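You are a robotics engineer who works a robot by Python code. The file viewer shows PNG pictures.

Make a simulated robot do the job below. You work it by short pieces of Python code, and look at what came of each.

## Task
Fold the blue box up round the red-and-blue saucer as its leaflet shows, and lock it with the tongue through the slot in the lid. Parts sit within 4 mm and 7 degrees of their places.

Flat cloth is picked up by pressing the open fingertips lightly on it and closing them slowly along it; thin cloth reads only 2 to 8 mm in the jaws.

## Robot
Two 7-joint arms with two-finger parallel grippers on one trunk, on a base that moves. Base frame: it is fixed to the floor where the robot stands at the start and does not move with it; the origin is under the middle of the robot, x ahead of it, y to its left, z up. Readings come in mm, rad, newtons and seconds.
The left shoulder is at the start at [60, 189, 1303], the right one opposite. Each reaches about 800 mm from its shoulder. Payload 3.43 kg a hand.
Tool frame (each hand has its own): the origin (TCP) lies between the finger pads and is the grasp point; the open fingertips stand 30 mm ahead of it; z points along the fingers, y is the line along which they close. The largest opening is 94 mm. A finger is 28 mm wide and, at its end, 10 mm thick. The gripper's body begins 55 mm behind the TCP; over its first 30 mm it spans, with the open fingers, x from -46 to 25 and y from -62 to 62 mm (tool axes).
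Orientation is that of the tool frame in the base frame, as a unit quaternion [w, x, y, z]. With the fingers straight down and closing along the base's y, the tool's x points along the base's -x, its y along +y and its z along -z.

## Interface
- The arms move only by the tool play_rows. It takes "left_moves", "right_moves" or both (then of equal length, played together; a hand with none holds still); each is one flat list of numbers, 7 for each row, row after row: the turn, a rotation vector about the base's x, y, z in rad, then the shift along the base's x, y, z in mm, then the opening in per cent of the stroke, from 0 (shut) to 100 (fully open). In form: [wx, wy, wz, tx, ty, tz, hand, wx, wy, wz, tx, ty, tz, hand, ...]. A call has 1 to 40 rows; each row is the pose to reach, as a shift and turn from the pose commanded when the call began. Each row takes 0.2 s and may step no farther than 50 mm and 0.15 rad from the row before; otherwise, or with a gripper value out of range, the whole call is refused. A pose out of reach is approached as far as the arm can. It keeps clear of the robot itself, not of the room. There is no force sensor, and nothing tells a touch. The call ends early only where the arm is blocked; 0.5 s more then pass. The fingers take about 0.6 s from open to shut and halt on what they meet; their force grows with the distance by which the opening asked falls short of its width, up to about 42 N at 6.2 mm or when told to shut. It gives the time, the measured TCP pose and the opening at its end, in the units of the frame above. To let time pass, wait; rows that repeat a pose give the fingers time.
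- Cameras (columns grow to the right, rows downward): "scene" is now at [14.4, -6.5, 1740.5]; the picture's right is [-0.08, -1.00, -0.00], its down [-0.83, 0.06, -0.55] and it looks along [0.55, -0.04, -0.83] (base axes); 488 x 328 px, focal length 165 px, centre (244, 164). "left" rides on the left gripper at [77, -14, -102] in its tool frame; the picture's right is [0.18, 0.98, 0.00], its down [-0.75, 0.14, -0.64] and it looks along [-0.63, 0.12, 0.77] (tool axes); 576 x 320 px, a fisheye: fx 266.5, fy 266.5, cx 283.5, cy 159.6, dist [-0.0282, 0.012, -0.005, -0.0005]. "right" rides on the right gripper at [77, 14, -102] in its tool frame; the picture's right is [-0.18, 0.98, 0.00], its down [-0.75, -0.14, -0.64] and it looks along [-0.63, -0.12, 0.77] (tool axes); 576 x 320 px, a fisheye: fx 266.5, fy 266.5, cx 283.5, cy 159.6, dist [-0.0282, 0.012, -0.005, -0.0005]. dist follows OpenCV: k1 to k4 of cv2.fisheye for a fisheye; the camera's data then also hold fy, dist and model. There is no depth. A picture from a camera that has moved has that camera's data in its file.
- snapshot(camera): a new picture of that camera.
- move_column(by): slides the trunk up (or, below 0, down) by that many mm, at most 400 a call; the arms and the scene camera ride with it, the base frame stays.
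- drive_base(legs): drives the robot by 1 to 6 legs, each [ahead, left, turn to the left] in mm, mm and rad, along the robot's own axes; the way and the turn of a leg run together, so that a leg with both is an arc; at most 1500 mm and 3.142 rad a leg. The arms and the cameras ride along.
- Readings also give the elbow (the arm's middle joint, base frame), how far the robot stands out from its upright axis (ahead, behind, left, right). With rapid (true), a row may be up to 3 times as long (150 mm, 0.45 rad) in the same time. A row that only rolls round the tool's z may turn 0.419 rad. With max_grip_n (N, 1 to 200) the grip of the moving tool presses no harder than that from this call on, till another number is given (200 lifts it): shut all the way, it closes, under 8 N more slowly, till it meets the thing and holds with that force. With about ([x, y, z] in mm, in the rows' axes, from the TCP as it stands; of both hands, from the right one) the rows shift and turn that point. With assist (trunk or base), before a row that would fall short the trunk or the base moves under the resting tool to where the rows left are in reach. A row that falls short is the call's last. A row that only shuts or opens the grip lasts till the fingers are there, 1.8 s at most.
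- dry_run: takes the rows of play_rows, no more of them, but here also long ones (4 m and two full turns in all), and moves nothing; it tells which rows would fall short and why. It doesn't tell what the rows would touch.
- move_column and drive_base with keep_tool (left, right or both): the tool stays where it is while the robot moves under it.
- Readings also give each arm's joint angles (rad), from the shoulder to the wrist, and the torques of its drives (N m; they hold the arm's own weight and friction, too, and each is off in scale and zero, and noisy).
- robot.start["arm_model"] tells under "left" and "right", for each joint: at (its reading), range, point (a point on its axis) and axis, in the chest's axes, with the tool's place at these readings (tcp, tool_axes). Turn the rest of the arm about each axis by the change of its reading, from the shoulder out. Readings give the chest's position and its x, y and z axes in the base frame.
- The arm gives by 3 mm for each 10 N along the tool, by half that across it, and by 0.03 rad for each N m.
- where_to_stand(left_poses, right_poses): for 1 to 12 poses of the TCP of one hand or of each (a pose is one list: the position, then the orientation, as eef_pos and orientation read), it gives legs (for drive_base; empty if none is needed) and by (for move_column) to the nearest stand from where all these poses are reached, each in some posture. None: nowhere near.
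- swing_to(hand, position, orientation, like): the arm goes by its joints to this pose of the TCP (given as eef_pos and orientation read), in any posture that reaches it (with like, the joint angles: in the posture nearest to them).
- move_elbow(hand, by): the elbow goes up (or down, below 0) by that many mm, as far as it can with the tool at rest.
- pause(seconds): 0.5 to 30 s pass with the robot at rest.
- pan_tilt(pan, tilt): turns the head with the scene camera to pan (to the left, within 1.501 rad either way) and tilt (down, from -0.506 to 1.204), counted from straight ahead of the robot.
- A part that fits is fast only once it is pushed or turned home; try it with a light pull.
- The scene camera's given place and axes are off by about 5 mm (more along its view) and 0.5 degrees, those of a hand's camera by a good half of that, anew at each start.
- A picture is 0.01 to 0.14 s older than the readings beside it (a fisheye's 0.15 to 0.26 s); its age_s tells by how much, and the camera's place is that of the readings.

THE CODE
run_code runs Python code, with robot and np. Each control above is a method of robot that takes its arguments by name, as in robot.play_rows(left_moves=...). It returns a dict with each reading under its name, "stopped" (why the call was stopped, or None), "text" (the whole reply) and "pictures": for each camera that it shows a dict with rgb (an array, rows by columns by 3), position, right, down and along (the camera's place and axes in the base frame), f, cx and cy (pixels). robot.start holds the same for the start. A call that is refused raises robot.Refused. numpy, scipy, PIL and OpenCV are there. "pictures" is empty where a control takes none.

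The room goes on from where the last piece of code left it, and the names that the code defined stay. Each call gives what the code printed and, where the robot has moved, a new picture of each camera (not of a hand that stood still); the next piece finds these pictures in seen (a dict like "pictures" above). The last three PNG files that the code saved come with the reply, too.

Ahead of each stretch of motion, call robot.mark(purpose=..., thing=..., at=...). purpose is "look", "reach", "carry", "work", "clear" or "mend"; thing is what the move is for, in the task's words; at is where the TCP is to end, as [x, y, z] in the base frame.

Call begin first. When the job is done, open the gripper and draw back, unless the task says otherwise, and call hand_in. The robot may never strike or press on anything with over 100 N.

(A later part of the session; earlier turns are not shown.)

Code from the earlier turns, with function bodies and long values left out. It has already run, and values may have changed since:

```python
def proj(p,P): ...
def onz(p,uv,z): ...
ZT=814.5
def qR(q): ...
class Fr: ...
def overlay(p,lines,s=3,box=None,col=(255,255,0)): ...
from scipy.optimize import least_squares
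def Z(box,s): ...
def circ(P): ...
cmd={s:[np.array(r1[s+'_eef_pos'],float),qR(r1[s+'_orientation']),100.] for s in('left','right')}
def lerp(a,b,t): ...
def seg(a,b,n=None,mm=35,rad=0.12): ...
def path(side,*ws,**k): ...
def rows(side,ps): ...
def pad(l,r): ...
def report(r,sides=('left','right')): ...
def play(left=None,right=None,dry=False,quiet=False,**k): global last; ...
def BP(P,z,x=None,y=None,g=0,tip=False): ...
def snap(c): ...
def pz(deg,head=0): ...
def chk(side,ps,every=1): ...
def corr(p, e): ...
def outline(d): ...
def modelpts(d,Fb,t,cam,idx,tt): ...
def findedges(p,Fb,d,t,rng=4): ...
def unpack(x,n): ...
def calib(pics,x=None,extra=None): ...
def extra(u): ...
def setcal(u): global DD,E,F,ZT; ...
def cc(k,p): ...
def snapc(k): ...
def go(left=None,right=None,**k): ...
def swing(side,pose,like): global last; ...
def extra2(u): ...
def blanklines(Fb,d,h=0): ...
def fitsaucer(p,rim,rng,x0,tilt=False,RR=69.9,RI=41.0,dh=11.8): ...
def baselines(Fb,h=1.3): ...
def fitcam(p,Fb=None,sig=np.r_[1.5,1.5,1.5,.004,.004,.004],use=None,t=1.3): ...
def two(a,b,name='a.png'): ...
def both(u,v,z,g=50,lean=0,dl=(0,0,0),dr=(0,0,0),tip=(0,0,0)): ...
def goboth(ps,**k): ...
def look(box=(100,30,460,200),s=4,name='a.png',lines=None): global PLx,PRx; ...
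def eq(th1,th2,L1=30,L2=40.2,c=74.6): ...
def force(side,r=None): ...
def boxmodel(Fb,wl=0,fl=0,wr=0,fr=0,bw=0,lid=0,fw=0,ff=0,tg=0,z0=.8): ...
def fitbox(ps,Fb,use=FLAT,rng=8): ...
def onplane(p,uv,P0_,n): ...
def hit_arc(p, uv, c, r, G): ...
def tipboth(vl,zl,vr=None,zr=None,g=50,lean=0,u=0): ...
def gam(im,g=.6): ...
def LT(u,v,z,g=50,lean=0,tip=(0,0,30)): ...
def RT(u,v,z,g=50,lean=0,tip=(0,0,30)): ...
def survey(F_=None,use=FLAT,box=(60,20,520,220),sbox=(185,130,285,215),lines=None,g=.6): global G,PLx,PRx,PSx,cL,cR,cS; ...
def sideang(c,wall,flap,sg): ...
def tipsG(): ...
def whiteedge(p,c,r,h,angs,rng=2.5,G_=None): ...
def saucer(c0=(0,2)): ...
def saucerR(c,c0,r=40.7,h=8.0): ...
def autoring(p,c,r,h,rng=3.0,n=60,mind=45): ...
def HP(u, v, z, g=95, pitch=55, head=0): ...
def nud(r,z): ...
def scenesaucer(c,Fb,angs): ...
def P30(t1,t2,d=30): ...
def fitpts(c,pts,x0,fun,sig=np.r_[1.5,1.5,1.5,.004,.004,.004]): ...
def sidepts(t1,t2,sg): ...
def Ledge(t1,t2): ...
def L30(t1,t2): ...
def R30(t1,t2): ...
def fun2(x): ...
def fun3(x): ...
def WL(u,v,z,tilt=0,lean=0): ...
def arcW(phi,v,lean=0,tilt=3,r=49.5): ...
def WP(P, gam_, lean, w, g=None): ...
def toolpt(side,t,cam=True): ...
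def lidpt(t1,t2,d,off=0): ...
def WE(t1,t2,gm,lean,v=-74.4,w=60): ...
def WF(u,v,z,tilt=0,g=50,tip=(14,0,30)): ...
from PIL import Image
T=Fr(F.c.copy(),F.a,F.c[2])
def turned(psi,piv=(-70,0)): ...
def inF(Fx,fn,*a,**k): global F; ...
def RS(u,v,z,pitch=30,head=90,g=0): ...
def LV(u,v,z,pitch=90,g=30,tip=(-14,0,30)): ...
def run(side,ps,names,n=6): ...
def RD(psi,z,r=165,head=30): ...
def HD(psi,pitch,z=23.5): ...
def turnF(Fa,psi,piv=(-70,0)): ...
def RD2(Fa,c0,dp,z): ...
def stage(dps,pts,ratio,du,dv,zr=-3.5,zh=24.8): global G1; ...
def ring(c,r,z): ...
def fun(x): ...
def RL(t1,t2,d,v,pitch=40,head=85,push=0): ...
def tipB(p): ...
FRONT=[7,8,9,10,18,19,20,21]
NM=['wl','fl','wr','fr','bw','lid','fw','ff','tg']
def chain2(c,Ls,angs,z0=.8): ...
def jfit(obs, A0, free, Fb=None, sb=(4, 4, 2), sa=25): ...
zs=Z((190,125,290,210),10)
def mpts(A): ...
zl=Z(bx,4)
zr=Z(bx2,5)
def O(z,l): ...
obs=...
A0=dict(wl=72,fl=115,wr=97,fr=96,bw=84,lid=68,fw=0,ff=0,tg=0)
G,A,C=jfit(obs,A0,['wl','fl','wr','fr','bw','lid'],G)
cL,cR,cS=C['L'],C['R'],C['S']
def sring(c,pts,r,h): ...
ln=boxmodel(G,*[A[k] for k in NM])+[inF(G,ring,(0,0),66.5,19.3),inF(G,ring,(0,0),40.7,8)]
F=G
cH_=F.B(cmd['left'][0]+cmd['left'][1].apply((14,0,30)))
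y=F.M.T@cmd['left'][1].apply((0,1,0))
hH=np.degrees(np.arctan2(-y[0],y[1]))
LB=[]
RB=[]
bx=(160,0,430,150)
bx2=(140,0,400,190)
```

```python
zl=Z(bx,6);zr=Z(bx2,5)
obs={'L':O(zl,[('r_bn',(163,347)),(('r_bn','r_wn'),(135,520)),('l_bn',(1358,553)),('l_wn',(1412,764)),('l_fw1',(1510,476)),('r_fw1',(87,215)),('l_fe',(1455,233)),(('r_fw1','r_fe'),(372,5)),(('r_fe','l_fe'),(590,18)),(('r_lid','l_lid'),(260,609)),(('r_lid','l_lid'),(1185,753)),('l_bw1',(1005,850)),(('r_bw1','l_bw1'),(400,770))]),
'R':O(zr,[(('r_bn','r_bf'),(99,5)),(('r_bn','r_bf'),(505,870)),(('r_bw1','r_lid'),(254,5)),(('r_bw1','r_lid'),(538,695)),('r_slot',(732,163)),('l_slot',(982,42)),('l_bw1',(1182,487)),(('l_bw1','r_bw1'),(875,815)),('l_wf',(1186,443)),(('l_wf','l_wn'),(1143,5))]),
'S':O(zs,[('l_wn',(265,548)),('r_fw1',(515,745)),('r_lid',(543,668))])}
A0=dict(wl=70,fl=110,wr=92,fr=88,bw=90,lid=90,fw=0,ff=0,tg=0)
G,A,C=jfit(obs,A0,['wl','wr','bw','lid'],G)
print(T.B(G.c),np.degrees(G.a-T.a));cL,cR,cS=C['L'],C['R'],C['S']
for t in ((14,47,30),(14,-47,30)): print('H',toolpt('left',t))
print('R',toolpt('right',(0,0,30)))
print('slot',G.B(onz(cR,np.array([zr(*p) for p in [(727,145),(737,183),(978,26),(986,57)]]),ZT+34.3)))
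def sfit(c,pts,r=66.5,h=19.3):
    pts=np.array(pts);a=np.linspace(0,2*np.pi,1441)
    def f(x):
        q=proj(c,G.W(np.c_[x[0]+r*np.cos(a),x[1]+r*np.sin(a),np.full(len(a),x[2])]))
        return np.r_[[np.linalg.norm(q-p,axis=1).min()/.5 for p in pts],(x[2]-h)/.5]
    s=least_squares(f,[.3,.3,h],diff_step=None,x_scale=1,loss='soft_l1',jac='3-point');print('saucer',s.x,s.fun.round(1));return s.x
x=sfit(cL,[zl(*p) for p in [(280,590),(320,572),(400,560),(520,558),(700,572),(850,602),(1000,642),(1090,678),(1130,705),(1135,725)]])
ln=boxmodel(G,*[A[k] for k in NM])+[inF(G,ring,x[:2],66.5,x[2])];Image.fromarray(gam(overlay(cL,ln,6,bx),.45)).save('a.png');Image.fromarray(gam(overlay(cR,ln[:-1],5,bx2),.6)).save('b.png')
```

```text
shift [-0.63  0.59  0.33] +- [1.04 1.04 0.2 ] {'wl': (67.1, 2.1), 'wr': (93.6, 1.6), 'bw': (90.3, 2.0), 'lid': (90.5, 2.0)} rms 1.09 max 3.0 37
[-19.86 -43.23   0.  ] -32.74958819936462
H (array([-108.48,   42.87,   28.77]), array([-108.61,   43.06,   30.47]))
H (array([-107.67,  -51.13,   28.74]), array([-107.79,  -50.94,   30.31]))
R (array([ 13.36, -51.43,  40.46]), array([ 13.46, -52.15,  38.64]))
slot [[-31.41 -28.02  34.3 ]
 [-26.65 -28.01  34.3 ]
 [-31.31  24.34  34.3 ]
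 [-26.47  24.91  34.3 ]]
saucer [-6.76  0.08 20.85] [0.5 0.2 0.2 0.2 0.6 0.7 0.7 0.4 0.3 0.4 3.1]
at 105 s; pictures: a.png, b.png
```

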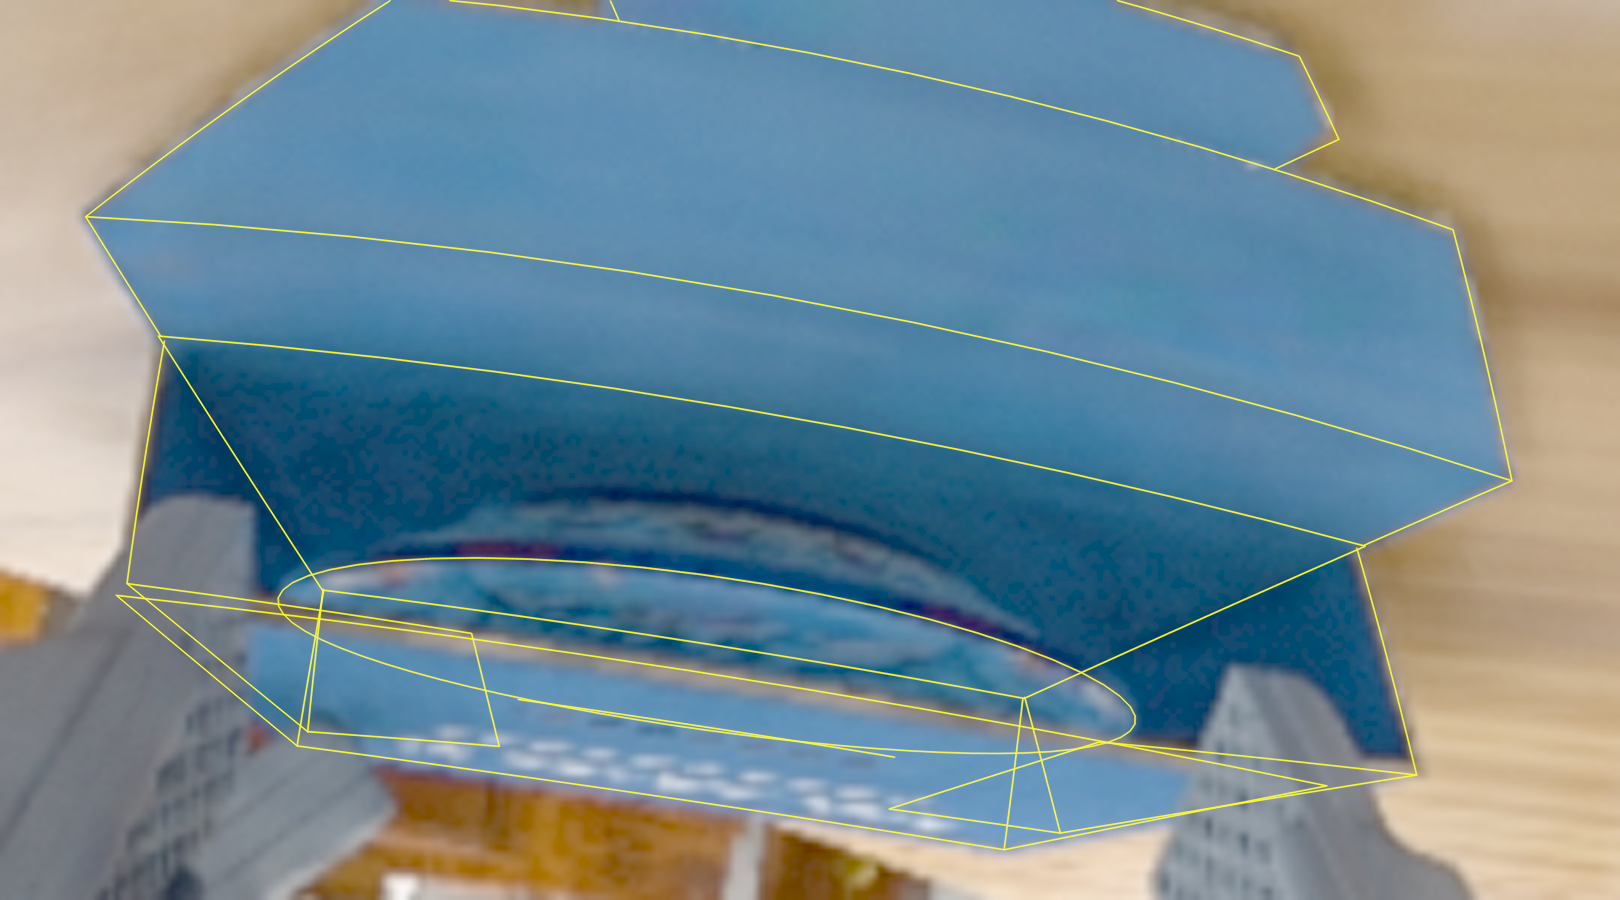

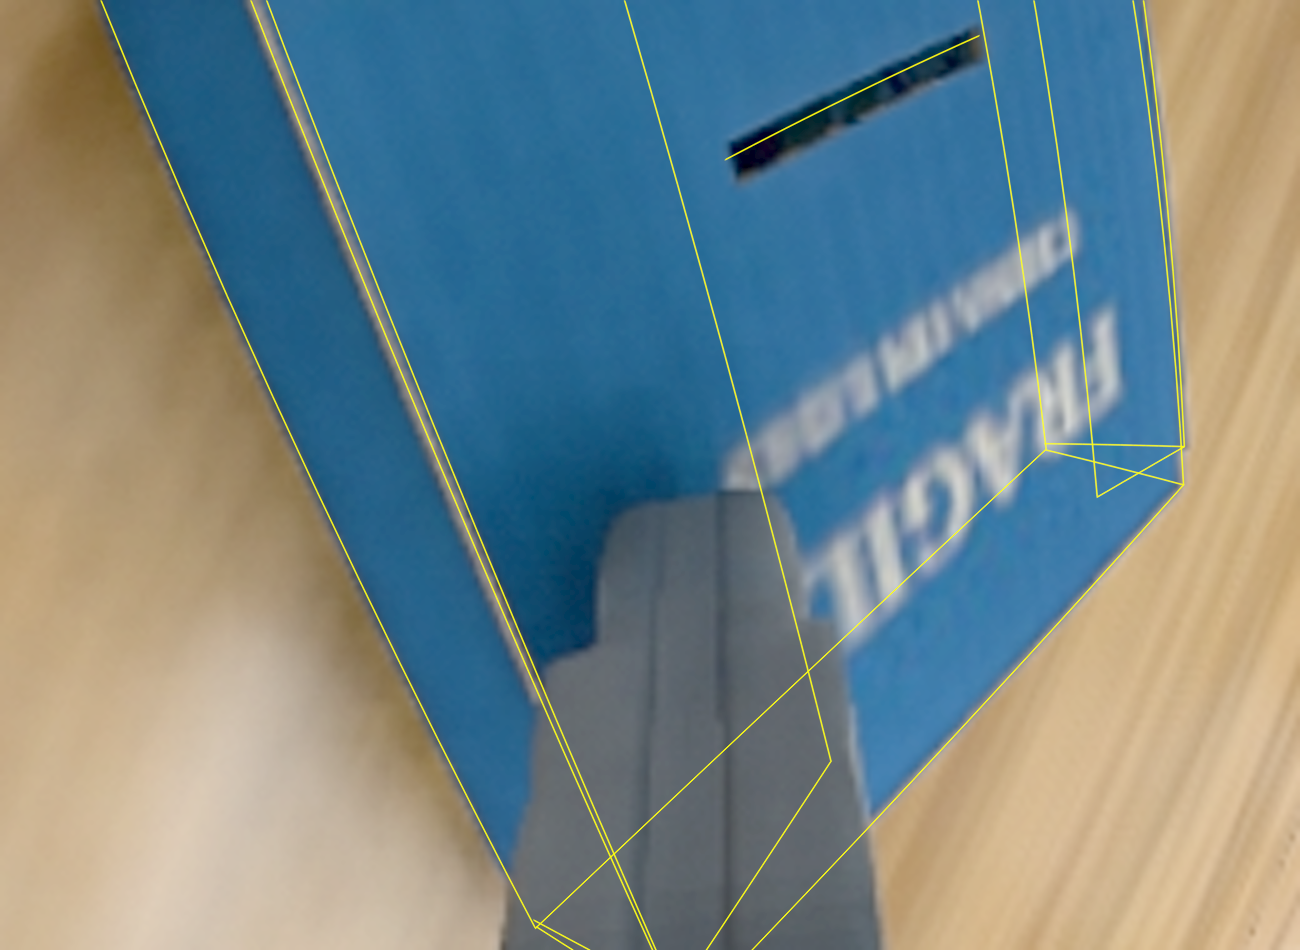

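```python
F=G
def LW(u,v,z,lam=40,g=50):
    a=np.radians(lam);return BP((u,v,z),(0,-np.sin(a),-np.cos(a)),x=(-1,0,0),g=g,tip=(0,g*.47,30))
def handpts(p):
    w=p[2]*.47;P=[]
    for z in np.linspace(-55,30,18):
        for x in(-14,0,14):
            for y in(w,w+10+(z<8)*3):P+=[(x,y,z),(x,-y,z)]
    for x in(-46,25):
        for y in np.linspace(-62,62,5):P+=[(x,y,-55),(x,y,-85)]
    for d in np.array(np.meshgrid([-22,22],[-22,22],[-25,10])).reshape(3,-1).T:P.append(np.array([77,-14,-102])+d)
    return F.B(p[0]+p[1].apply(np.array(P,float)))
def clear(ps,a=None,hi=(75,88,35),lo=(-75,-76,0)):
    a=a or cmd['left'];o=[]
    for p in ps:
        m=[]
        for w in seg(a,p,n=3):
            P=handpts(w);d=np.linalg.norm(np.maximum(np.maximum(np.array(lo)-P,P-np.array(hi)),0),axis=1).min();m.append((d,P[:,2].min()))
        o.append(tuple(np.min(m,0).round(0).tolist()));a=p
    print(o)
c0=cmd['left'];pre=LW(-14,100,42)
W=seg(c0,pre,n=9)
for i,w in enumerate(W):
    t=(i+1)/9;w[0]=w[0]+F.D((-18*np.sin(np.pi*t),8*np.sin(np.pi*t),18*np.sin(np.pi*t)))
W+=[LW(-10,97,26),LW(-10,90,19.5)]
PU=[LW(-10,82,19.5),LW(-10,75,19.5),LW(-10,70,19.5),LW(-10,67,19.5)]
clear(W);chk('left',W+PU,2)
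r=play(W+PU,dry=True)
```

```text
[(20.0, 31.0), (17.0, 34.0), (14.0, 37.0), (12.0, 40.0), (8.0, 41.0), (8.0, 41.0), (10.0, 39.0), (10.0, 37.0), (12.0, 36.0), (9.0, 20.0), (2.0, 13.0)]
left 0 0.0 [-0.2, 0.12, 1.5, 1.57, -0.43, -0.82, 0.08]
left 2 0.0 [-0.05, 0.29, 1.12, 1.65, -0.99, -0.58, 0.51]
left 4 0.0 [0.01, 0.6, 0.64, 1.68, -1.7, -0.55, 1.2]
left 6 0.0 [0.02, 0.89, 0.35, 1.48, -2.28, -0.79, 1.83]
left 8 0.0 [0.02, 1.24, 0.13, 1.07, -2.52, -1.2, 2.2]
left 10 0.0 [-0.0, 1.29, 0.13, 1.03, -2.51, -1.18, 2.19]
left 12 0.0 [-0.03, 1.26, 0.16, 1.08, -2.48, -1.14, 2.18]
left 14 0.0 [-0.04, 1.24, 0.17, 1.1, -2.47, -1.12, 2.18]
every row is in reach
at 105 s; pictures: scene
```

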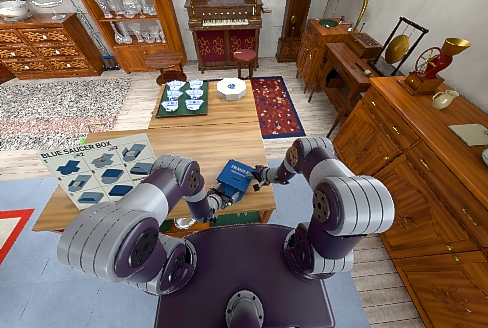

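```python
robot.mark(purpose='mend',thing='left side wall of the blue box',at=[float(x) for x in PU[-1][0]])
Rh=[cmd['right'][0]+np.array([0,0,-1.2]),cmd['right'][1],0]
r=go(W+PU,[Rh])
print('pad edge',F.B(np.array(r['left_eef_pos'])+qR(r['left_orientation']).apply((0,r['left_gripper_width']/2,30))))
PLx,PRx,PSx=snapc('left'),snapc('right'),snapc('scene')
ln=boxmodel(F,110,70,93.6,86,90.3,90.5)
two(gam(overlay(PLx,ln,3,(60,0,520,220)),.6),gam(overlay(PRx,ln,3,(60,0,520,220)),.6))
```

```text
left box [-10.2   68.62  57.62] err [-0.2   0.34  0.03] rot err deg [ 0.4 -0.1 -0. ] w 47.3 q [-0.038, 1.241, 0.124, 1.169, -2.464, -1.096, 2.161] tq [-1.81, -14.68, -8.11, -1.36, 0.74, -1.58, -0.04]
right box [ 11.14 -73.26  60.72] err [-0.89  1.2   6.14] rot err deg [ 0.4 -0.2 -0.3] w 0.0 q [0.019, 0.276, 1.473, 1.183, 1.995, 0.705, -1.312] tq [-1.06, -2.7, -3.63, -0.01, -0.59, -0.68, -0.03]
pad edge [-10.11  67.72  19.42]
at 108 s; pictures: scene, left, a.png
```

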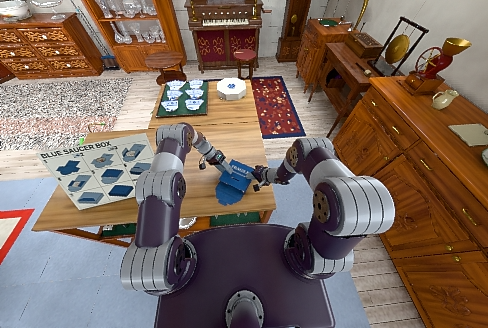

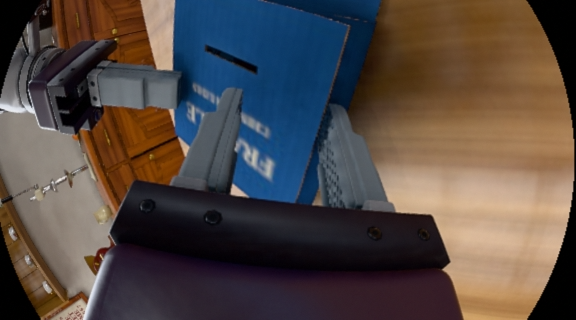

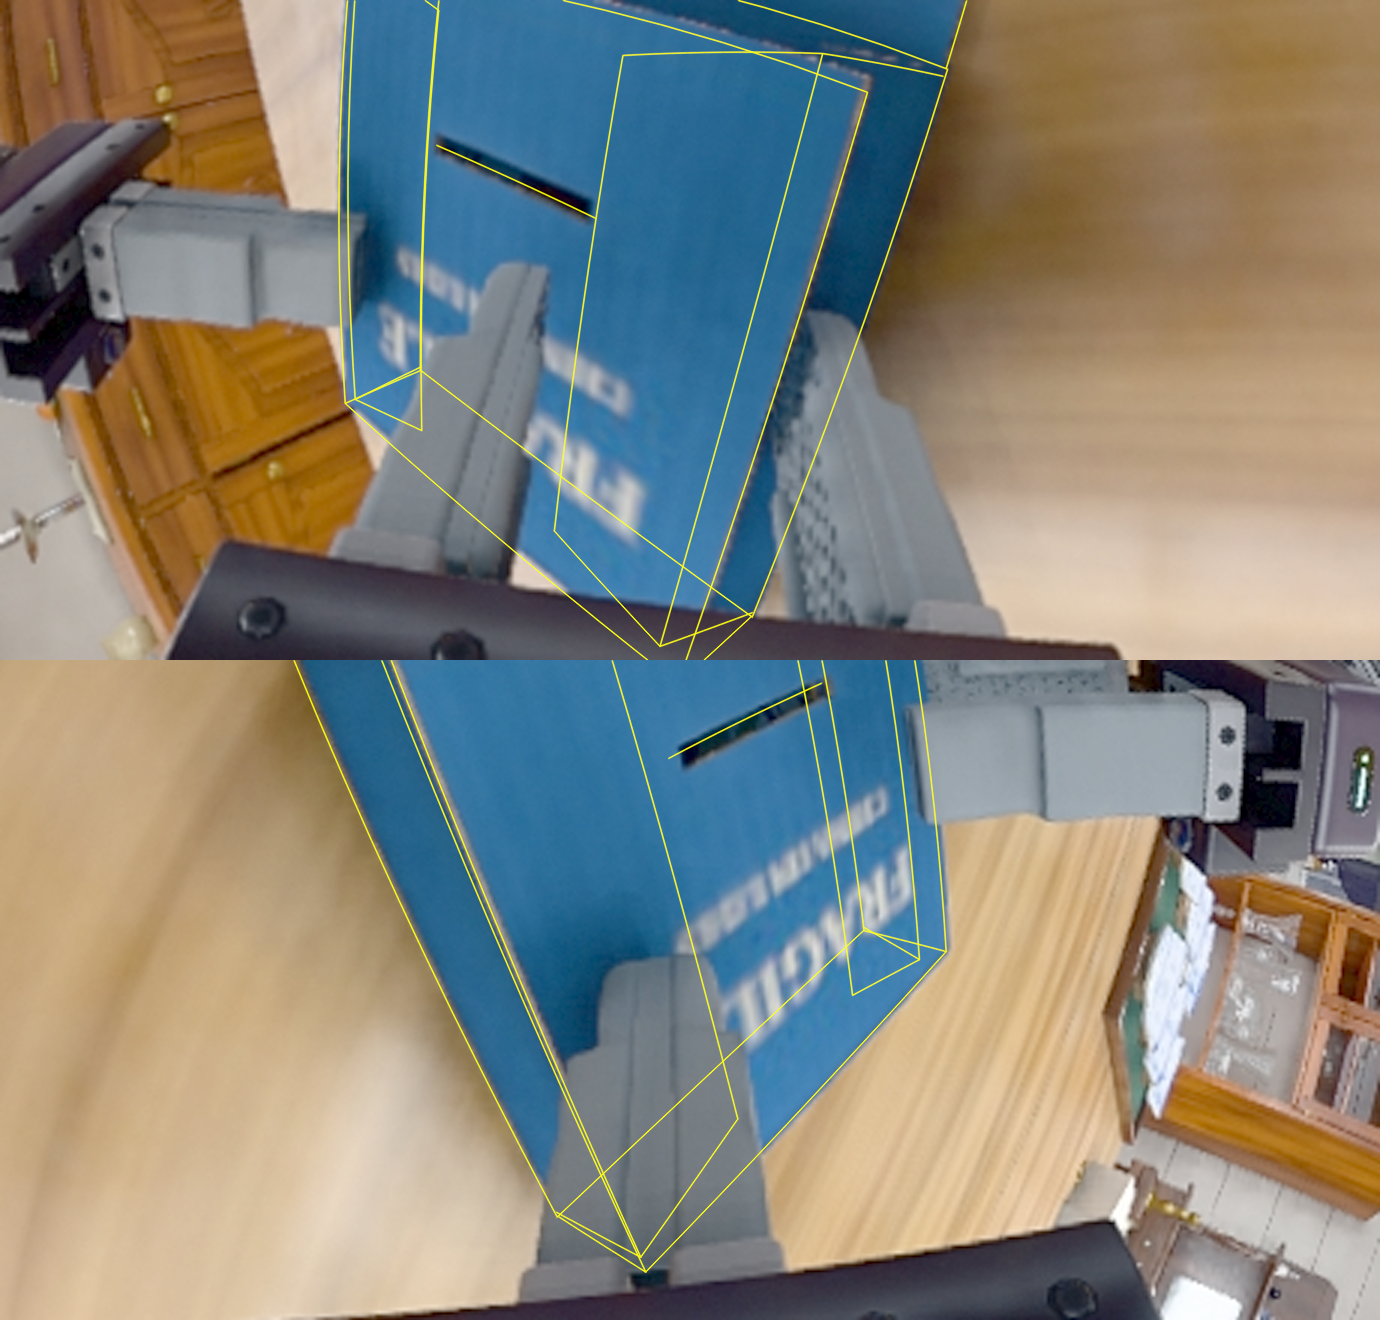

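```python
bx=(290,0,400,130);a=gam(overlay(PLx,[],8,bx),.45);b=gam(overlay(PLx,ln,8,bx),.45);Image.fromarray(np.hstack([a,b])).save('a.png')
```

```text
at 108 s; pictures: a.png
```

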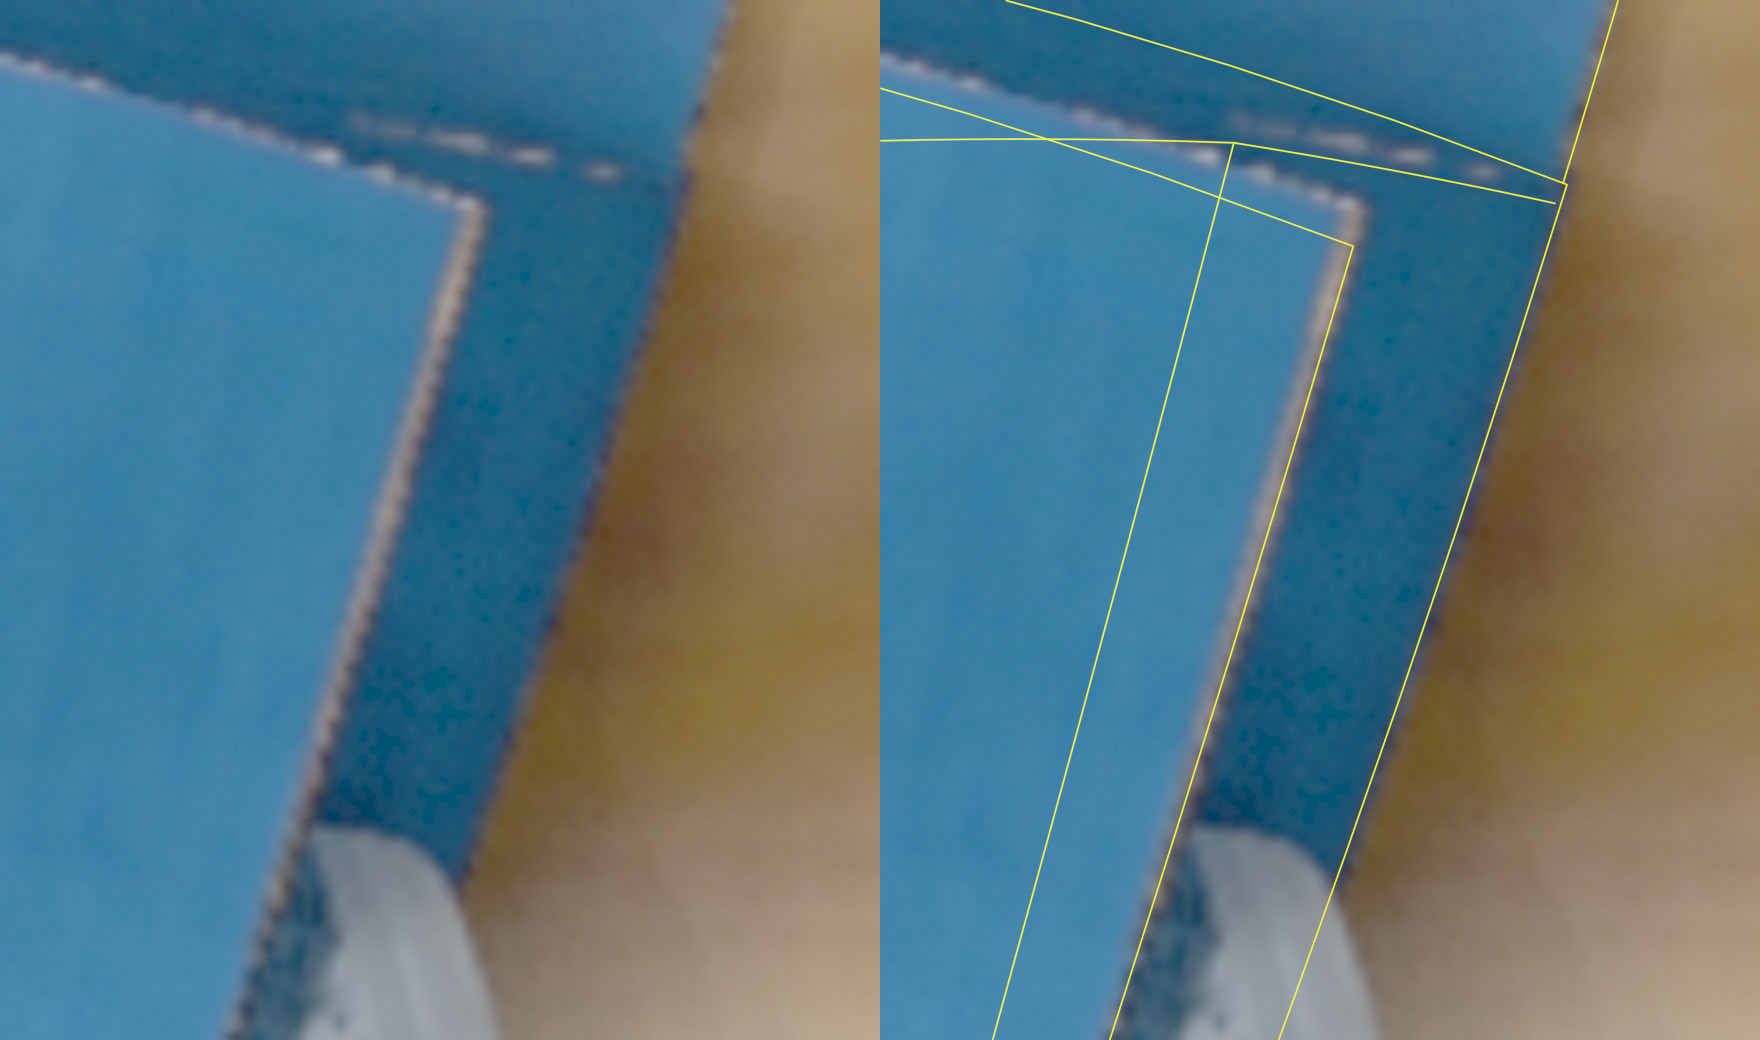

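```python
W=[LW(-10,71,19.5),LW(-11,77,20),LW(-18,84,23),LW(-38,90,34,36)]
robot.mark(purpose='clear',thing='left side wall of the blue box',at=[float(x) for x in W[-1][0]])
r=go(W)
PLx,PRx,PSx=snapc('left'),snapc('right'),snapc('scene')
ln=boxmodel(F,90,90,93.6,86,90.3,90.5)
bx=(230,0,400,200);a=gam(overlay(PLx,[],5,bx),.45);b=gam(overlay(PLx,ln,5,bx),.45);Image.fromarray(np.hstack([a,b])).save('a.png')
```

```text
left box [-38.13  89.81  72.42] err [-0.13  1.18  0.33] rot err deg [-0.4 -0.1  0.2] w 46.6 q [0.009, 1.121, 0.164, 1.299, -2.512, -1.025, 2.124] tq [-0.14, -14.29, -9.61, -2.67, 0.22, -0.76, 0.02]
at 110 s; pictures: scene, left, a.png
```

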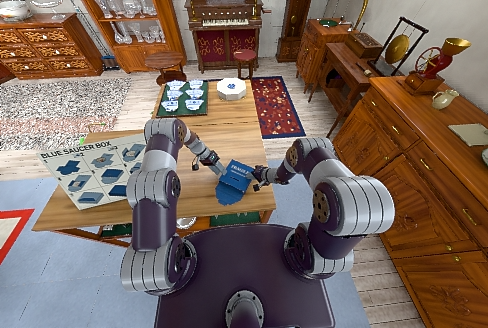

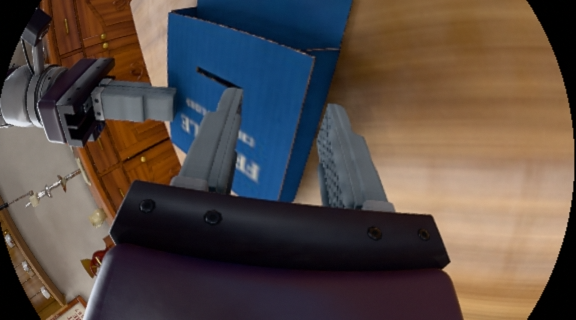

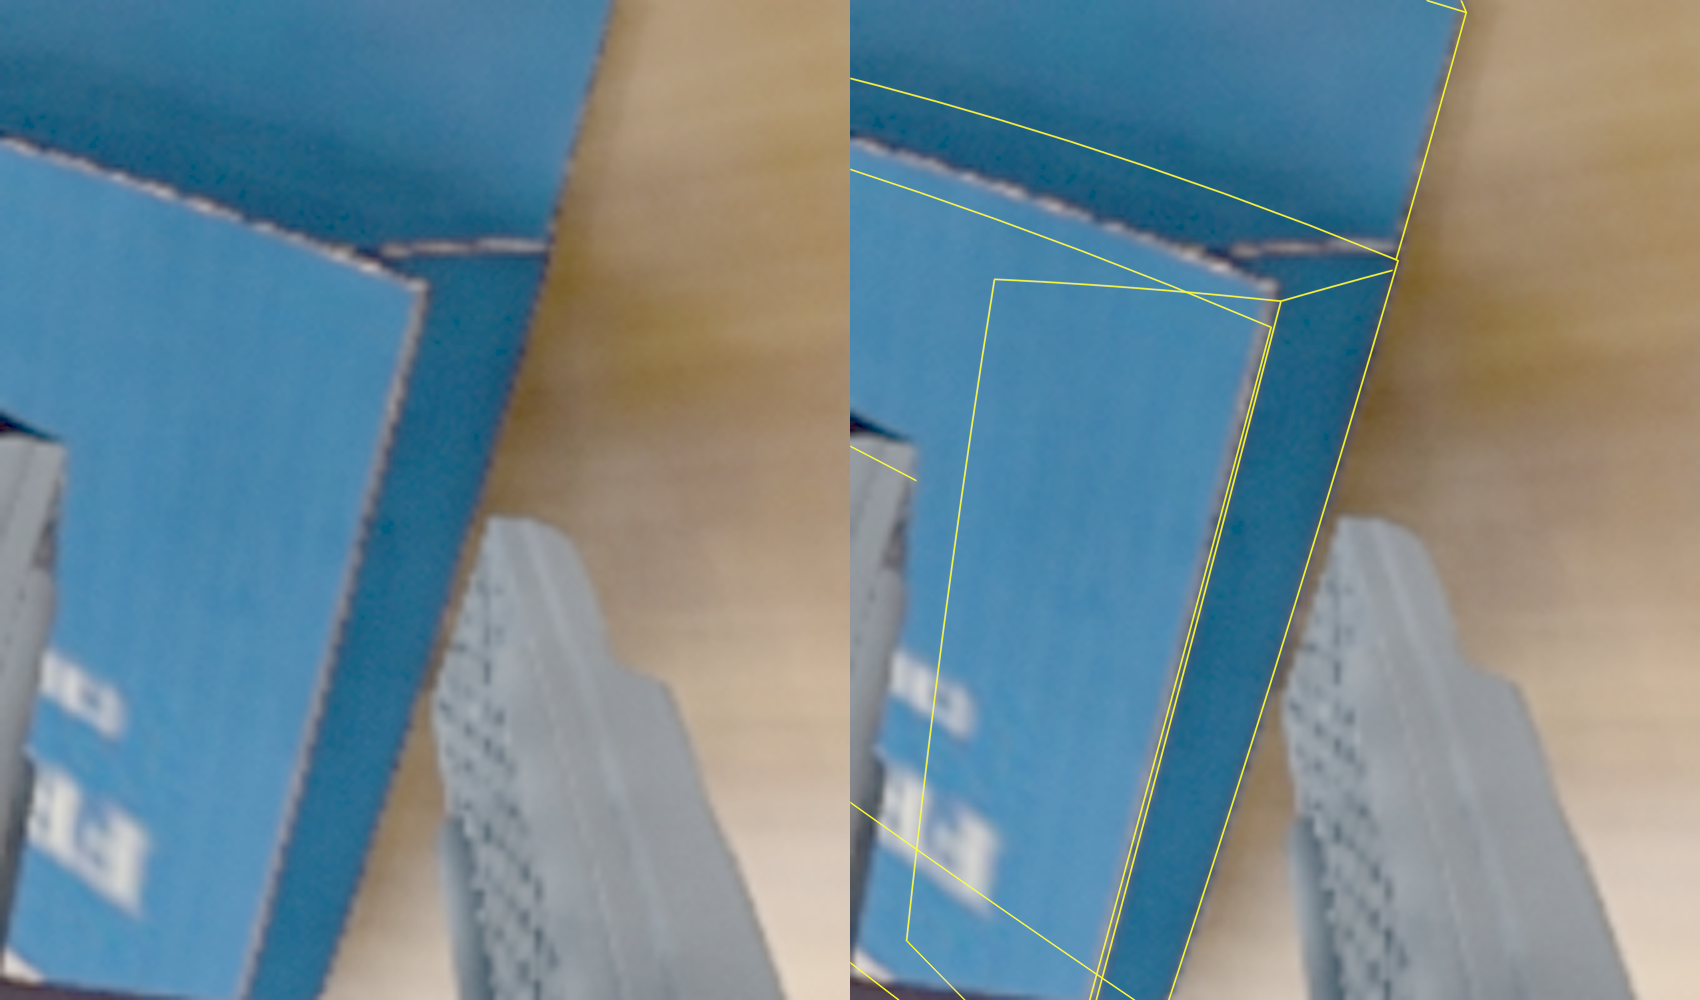

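```python
M1=LV(-150,5,42,62,g=45)
c0=cmd['left'];W=seg(c0,M1,n=7)
for i,w in enumerate(W):
    t=(i+1)/7;w[0]=w[0]+F.D((-10*np.sin(np.pi*t),12*np.sin(np.pi*t),10*np.sin(np.pi*t)))
clear(W);nx=seg(M1,LV(-174,0,10,90,g=17),n=5);chk('left',W+nx,1)
RP=list(cmd['right'])
Rh=[RP[0]+np.array([0,0,6.]),RP[1],0]
r=play(W+nx,[Rh],dry=True)
```

```text
[(1.0, 29.0), (3.0, 32.0), (4.0, 35.0), (18.0, 36.0), (35.0, 35.0), (51.0, 32.0), (66.0, 29.0)]
left 0 0.0 [0.0, 0.97, 0.26, 1.49, -2.43, -0.81, 1.99]
left 1 0.0 [0.0, 0.81, 0.37, 1.64, -2.28, -0.62, 1.8]
left 2 0.0 [-0.01, 0.64, 0.57, 1.72, -2.03, -0.47, 1.53]
left 3 0.0 [-0.04, 0.39, 0.91, 1.67, -1.71, -0.38, 1.23]
left 4 0.0 [-0.08, 0.08, 1.33, 1.55, -1.42, -0.32, 0.98]
left 5 0.0 [-0.16, -0.18, 1.62, 1.52, -0.96, -0.29, 0.59]
left 6 0.0 [-0.28, -0.17, 1.62, 1.65, -0.29, -0.45, 0.02]
left 7 0.0 [-0.31, -0.13, 1.56, 1.63, -0.29, -0.32, 0.05]
left 8 0.0 [-0.33, -0.06, 1.5, 1.61, -0.32, -0.2, 0.1]
left 9 0.0 [-0.36, 0.05, 1.39, 1.62, -0.36, -0.11, 0.16]
left 10 0.0 [-0.37, 0.21, 1.2, 1.68, -0.39, -0.05, 0.21]
left 11 0.0 [-0.39, 0.27, 1.15, 1.63, -0.0, 0.08, -0.16]
every row is in reach
at 110 s; pictures: scene
```

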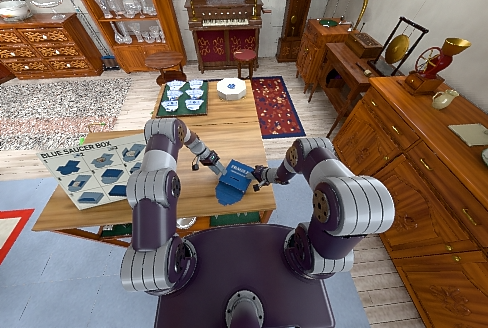

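```python
W=seg(c0,M1,n=7)
for i,w in enumerate(W):
    t=(i+1)/7;w[0]=w[0]+F.D((-12*np.sin(np.pi*t),12*np.sin(np.pi*t),16*np.sin(np.pi*t)))
clear(W,hi=(75,76,38))
robot.mark(purpose='reach',thing='tongue of the blue box',at=[float(x) for x in LV(-171,0,0)[0]])
r=go(W,[lerp(RP,Rh,.5),Rh])
survey(F,use=FRONT,box=(60,0,520,220),sbox=(190,125,290,210),lines=(95,85,93.6,86,90.3,90))
print(T.B(G.c),np.degrees(G.a-T.a))
bx=(160,30,430,200);Image.fromarray(gam(overlay(cL,[],6,bx),.45)).save('b.png')
```

```text
[(10.0, 30.0), (9.0, 35.0), (11.0, 40.0), (22.0, 42.0), (38.0, 39.0), (53.0, 35.0), (66.0, 29.0)]
left box [-175.58    3.84   60.72] err [ 0.87 -1.16 -1.2 ] rot err deg [-0.2 -0.  -0.1] w 42.3 q [-0.283, -0.22, 1.66, 1.644, -0.307, -0.433, 0.047] tq [0.78, -4.82, -8.15, -1.04, -0.15, -0.57, -0.02]
right box [  9.81 -73.43  62.02] err [-2.22  1.02  1.44] rot err deg [ 0.   0.  -0.2] w 0.0 q [0.019, 0.269, 1.468, 1.194, 1.986, 0.7, -1.302] tq [-0.05, -5.06, -7.26, -1.55, 0.06, 0.36, -0.02]
box shift [-1.94  0.29] yaw deg -0.11 [26, 0, 19] rms 0.29
[-21.33 -41.94   0.  ] -32.854675562870185
at 112 s; pictures: scene, left, a.png, b.png
```

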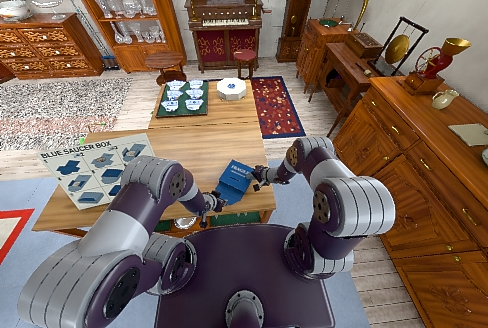

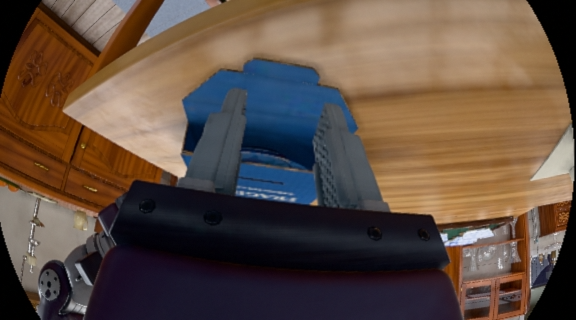

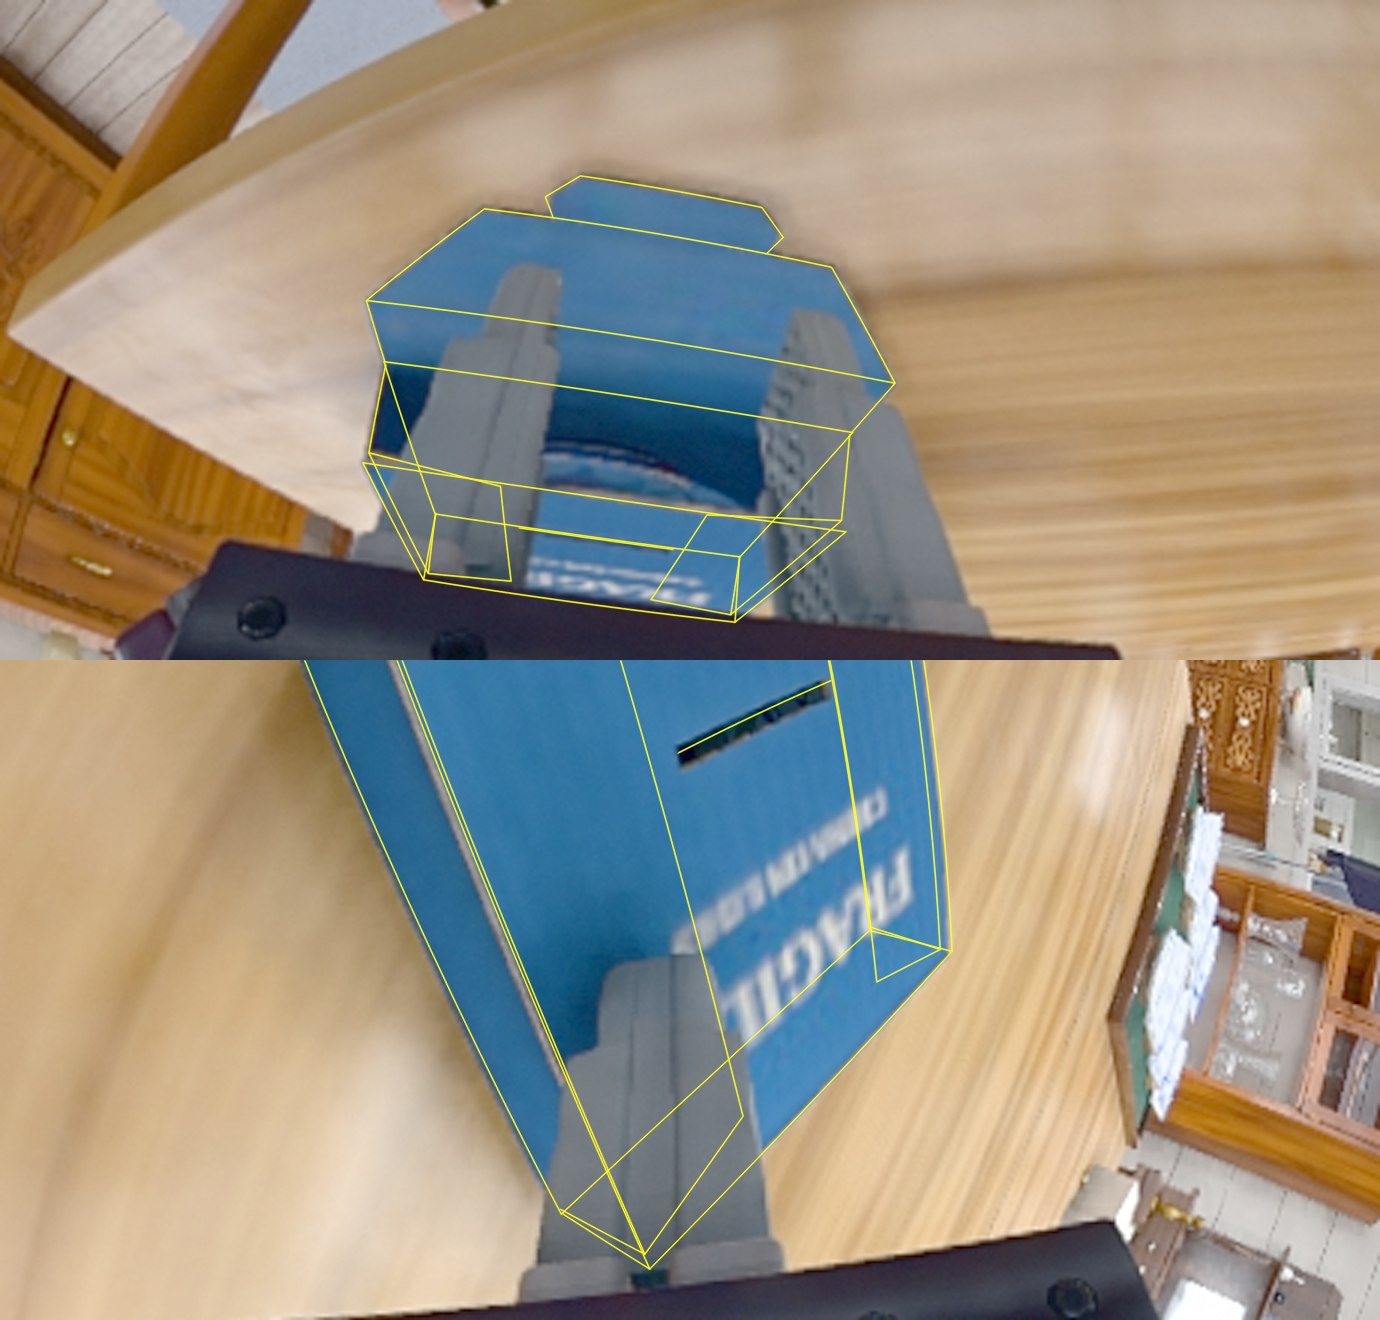

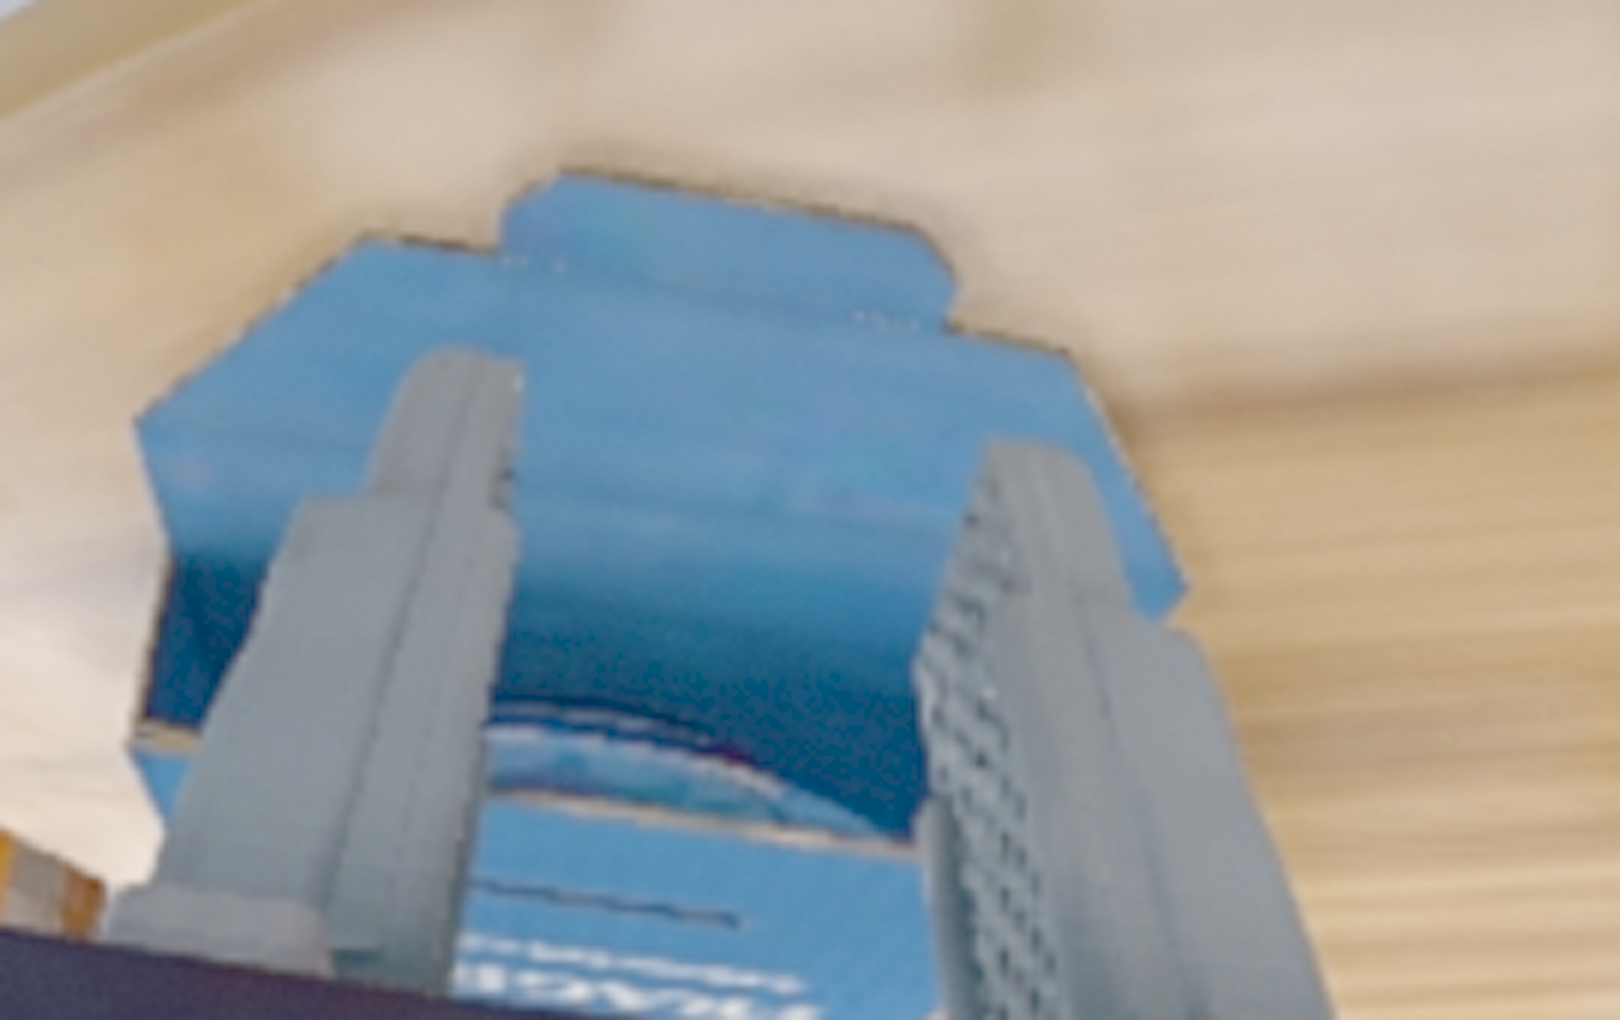

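```python
cPrev,Fprev=C['L'],F
zp=Z((160,0,430,150),6);ptsPrev=[zp(*p) for p in [(400,560),(520,558),(700,572),(850,602),(1000,642),(1090,678)]]
cM1,GM1=cL,G
zq=Z((160,30,430,200),6);ptsM1=[zq(*p) for p in [(500,731),(560,732),(620,741),(700,757),(780,786),(860,820)]]
W=[LV(-153,3,39,63,g=10),LV(-156,1,35,64,g=0),LV(-158,0,32,65,g=0)]
r=go(W)
survey(G,use=FRONT,box=(60,0,520,220),sbox=(190,125,290,210),lines=(95,85,93.6,86,90.3,90))
print(T.B(G.c),np.degrees(G.a-T.a))
bx=(160,30,430,200);Image.fromarray(gam(overlay(cL,[],6,bx),.45)).save('b.png')
for h in (18.5,19.3,20,21):
    for c,Fb,pts in((cPrev,Fprev,ptsPrev),(cM1,GM1,ptsM1)):
        P=Fb.B(onz(c,np.array(pts),ZT+h));s=least_squares(lambda x:np.linalg.norm(P[:,:2]-x,axis=1)-67,[0,0]);print(h,s.x,s.fun.round(1))
```

```text
left box [-183.31   -0.61   53.02] err [ 0.05 -0.61 -0.26] rot err deg [-0.2 -0.   0.1] w 0.0 q [-0.307, -0.14, 1.621, 1.644, -0.253, -0.422, 0.014] tq [0.59, -5.26, -8.06, -0.65, -0.12, -0.52, 0.02]
box shift [0.09 0.02] yaw deg 0.09 [29, 0, 20] rms 0.35
[-21.25 -41.98   0.  ] -32.76579982370402
18.5 [3.55 0.59] [ 0.2  0.   0.8 -1.1 -0.4  0.9]
18.5 [ 2.75 -4.15] [-1.   0.6  0.4  0.7 -1.   0.1]
19.3 [0.3  0.18] [-0.   0.   0.9 -1.  -0.4  0.6]
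19.3 [ 0.85 -4.36] [-1.   0.6  0.5  0.7 -0.9  0.1]
20 [-2.54 -0.18] [-0.2  0.   1.  -0.8 -0.4  0.4]
20 [-0.82 -4.55] [-1.1  0.6  0.5  0.8 -0.9  0. ]
21 [-6.61 -0.69] [-0.5  0.   1.2 -0.6 -0.4  0.1]
21 [-3.21 -4.81] [-1.1  0.6  0.5  0.8 -0.9 -0. ]
at 113 s; pictures: scene, left, a.png, b.png
```

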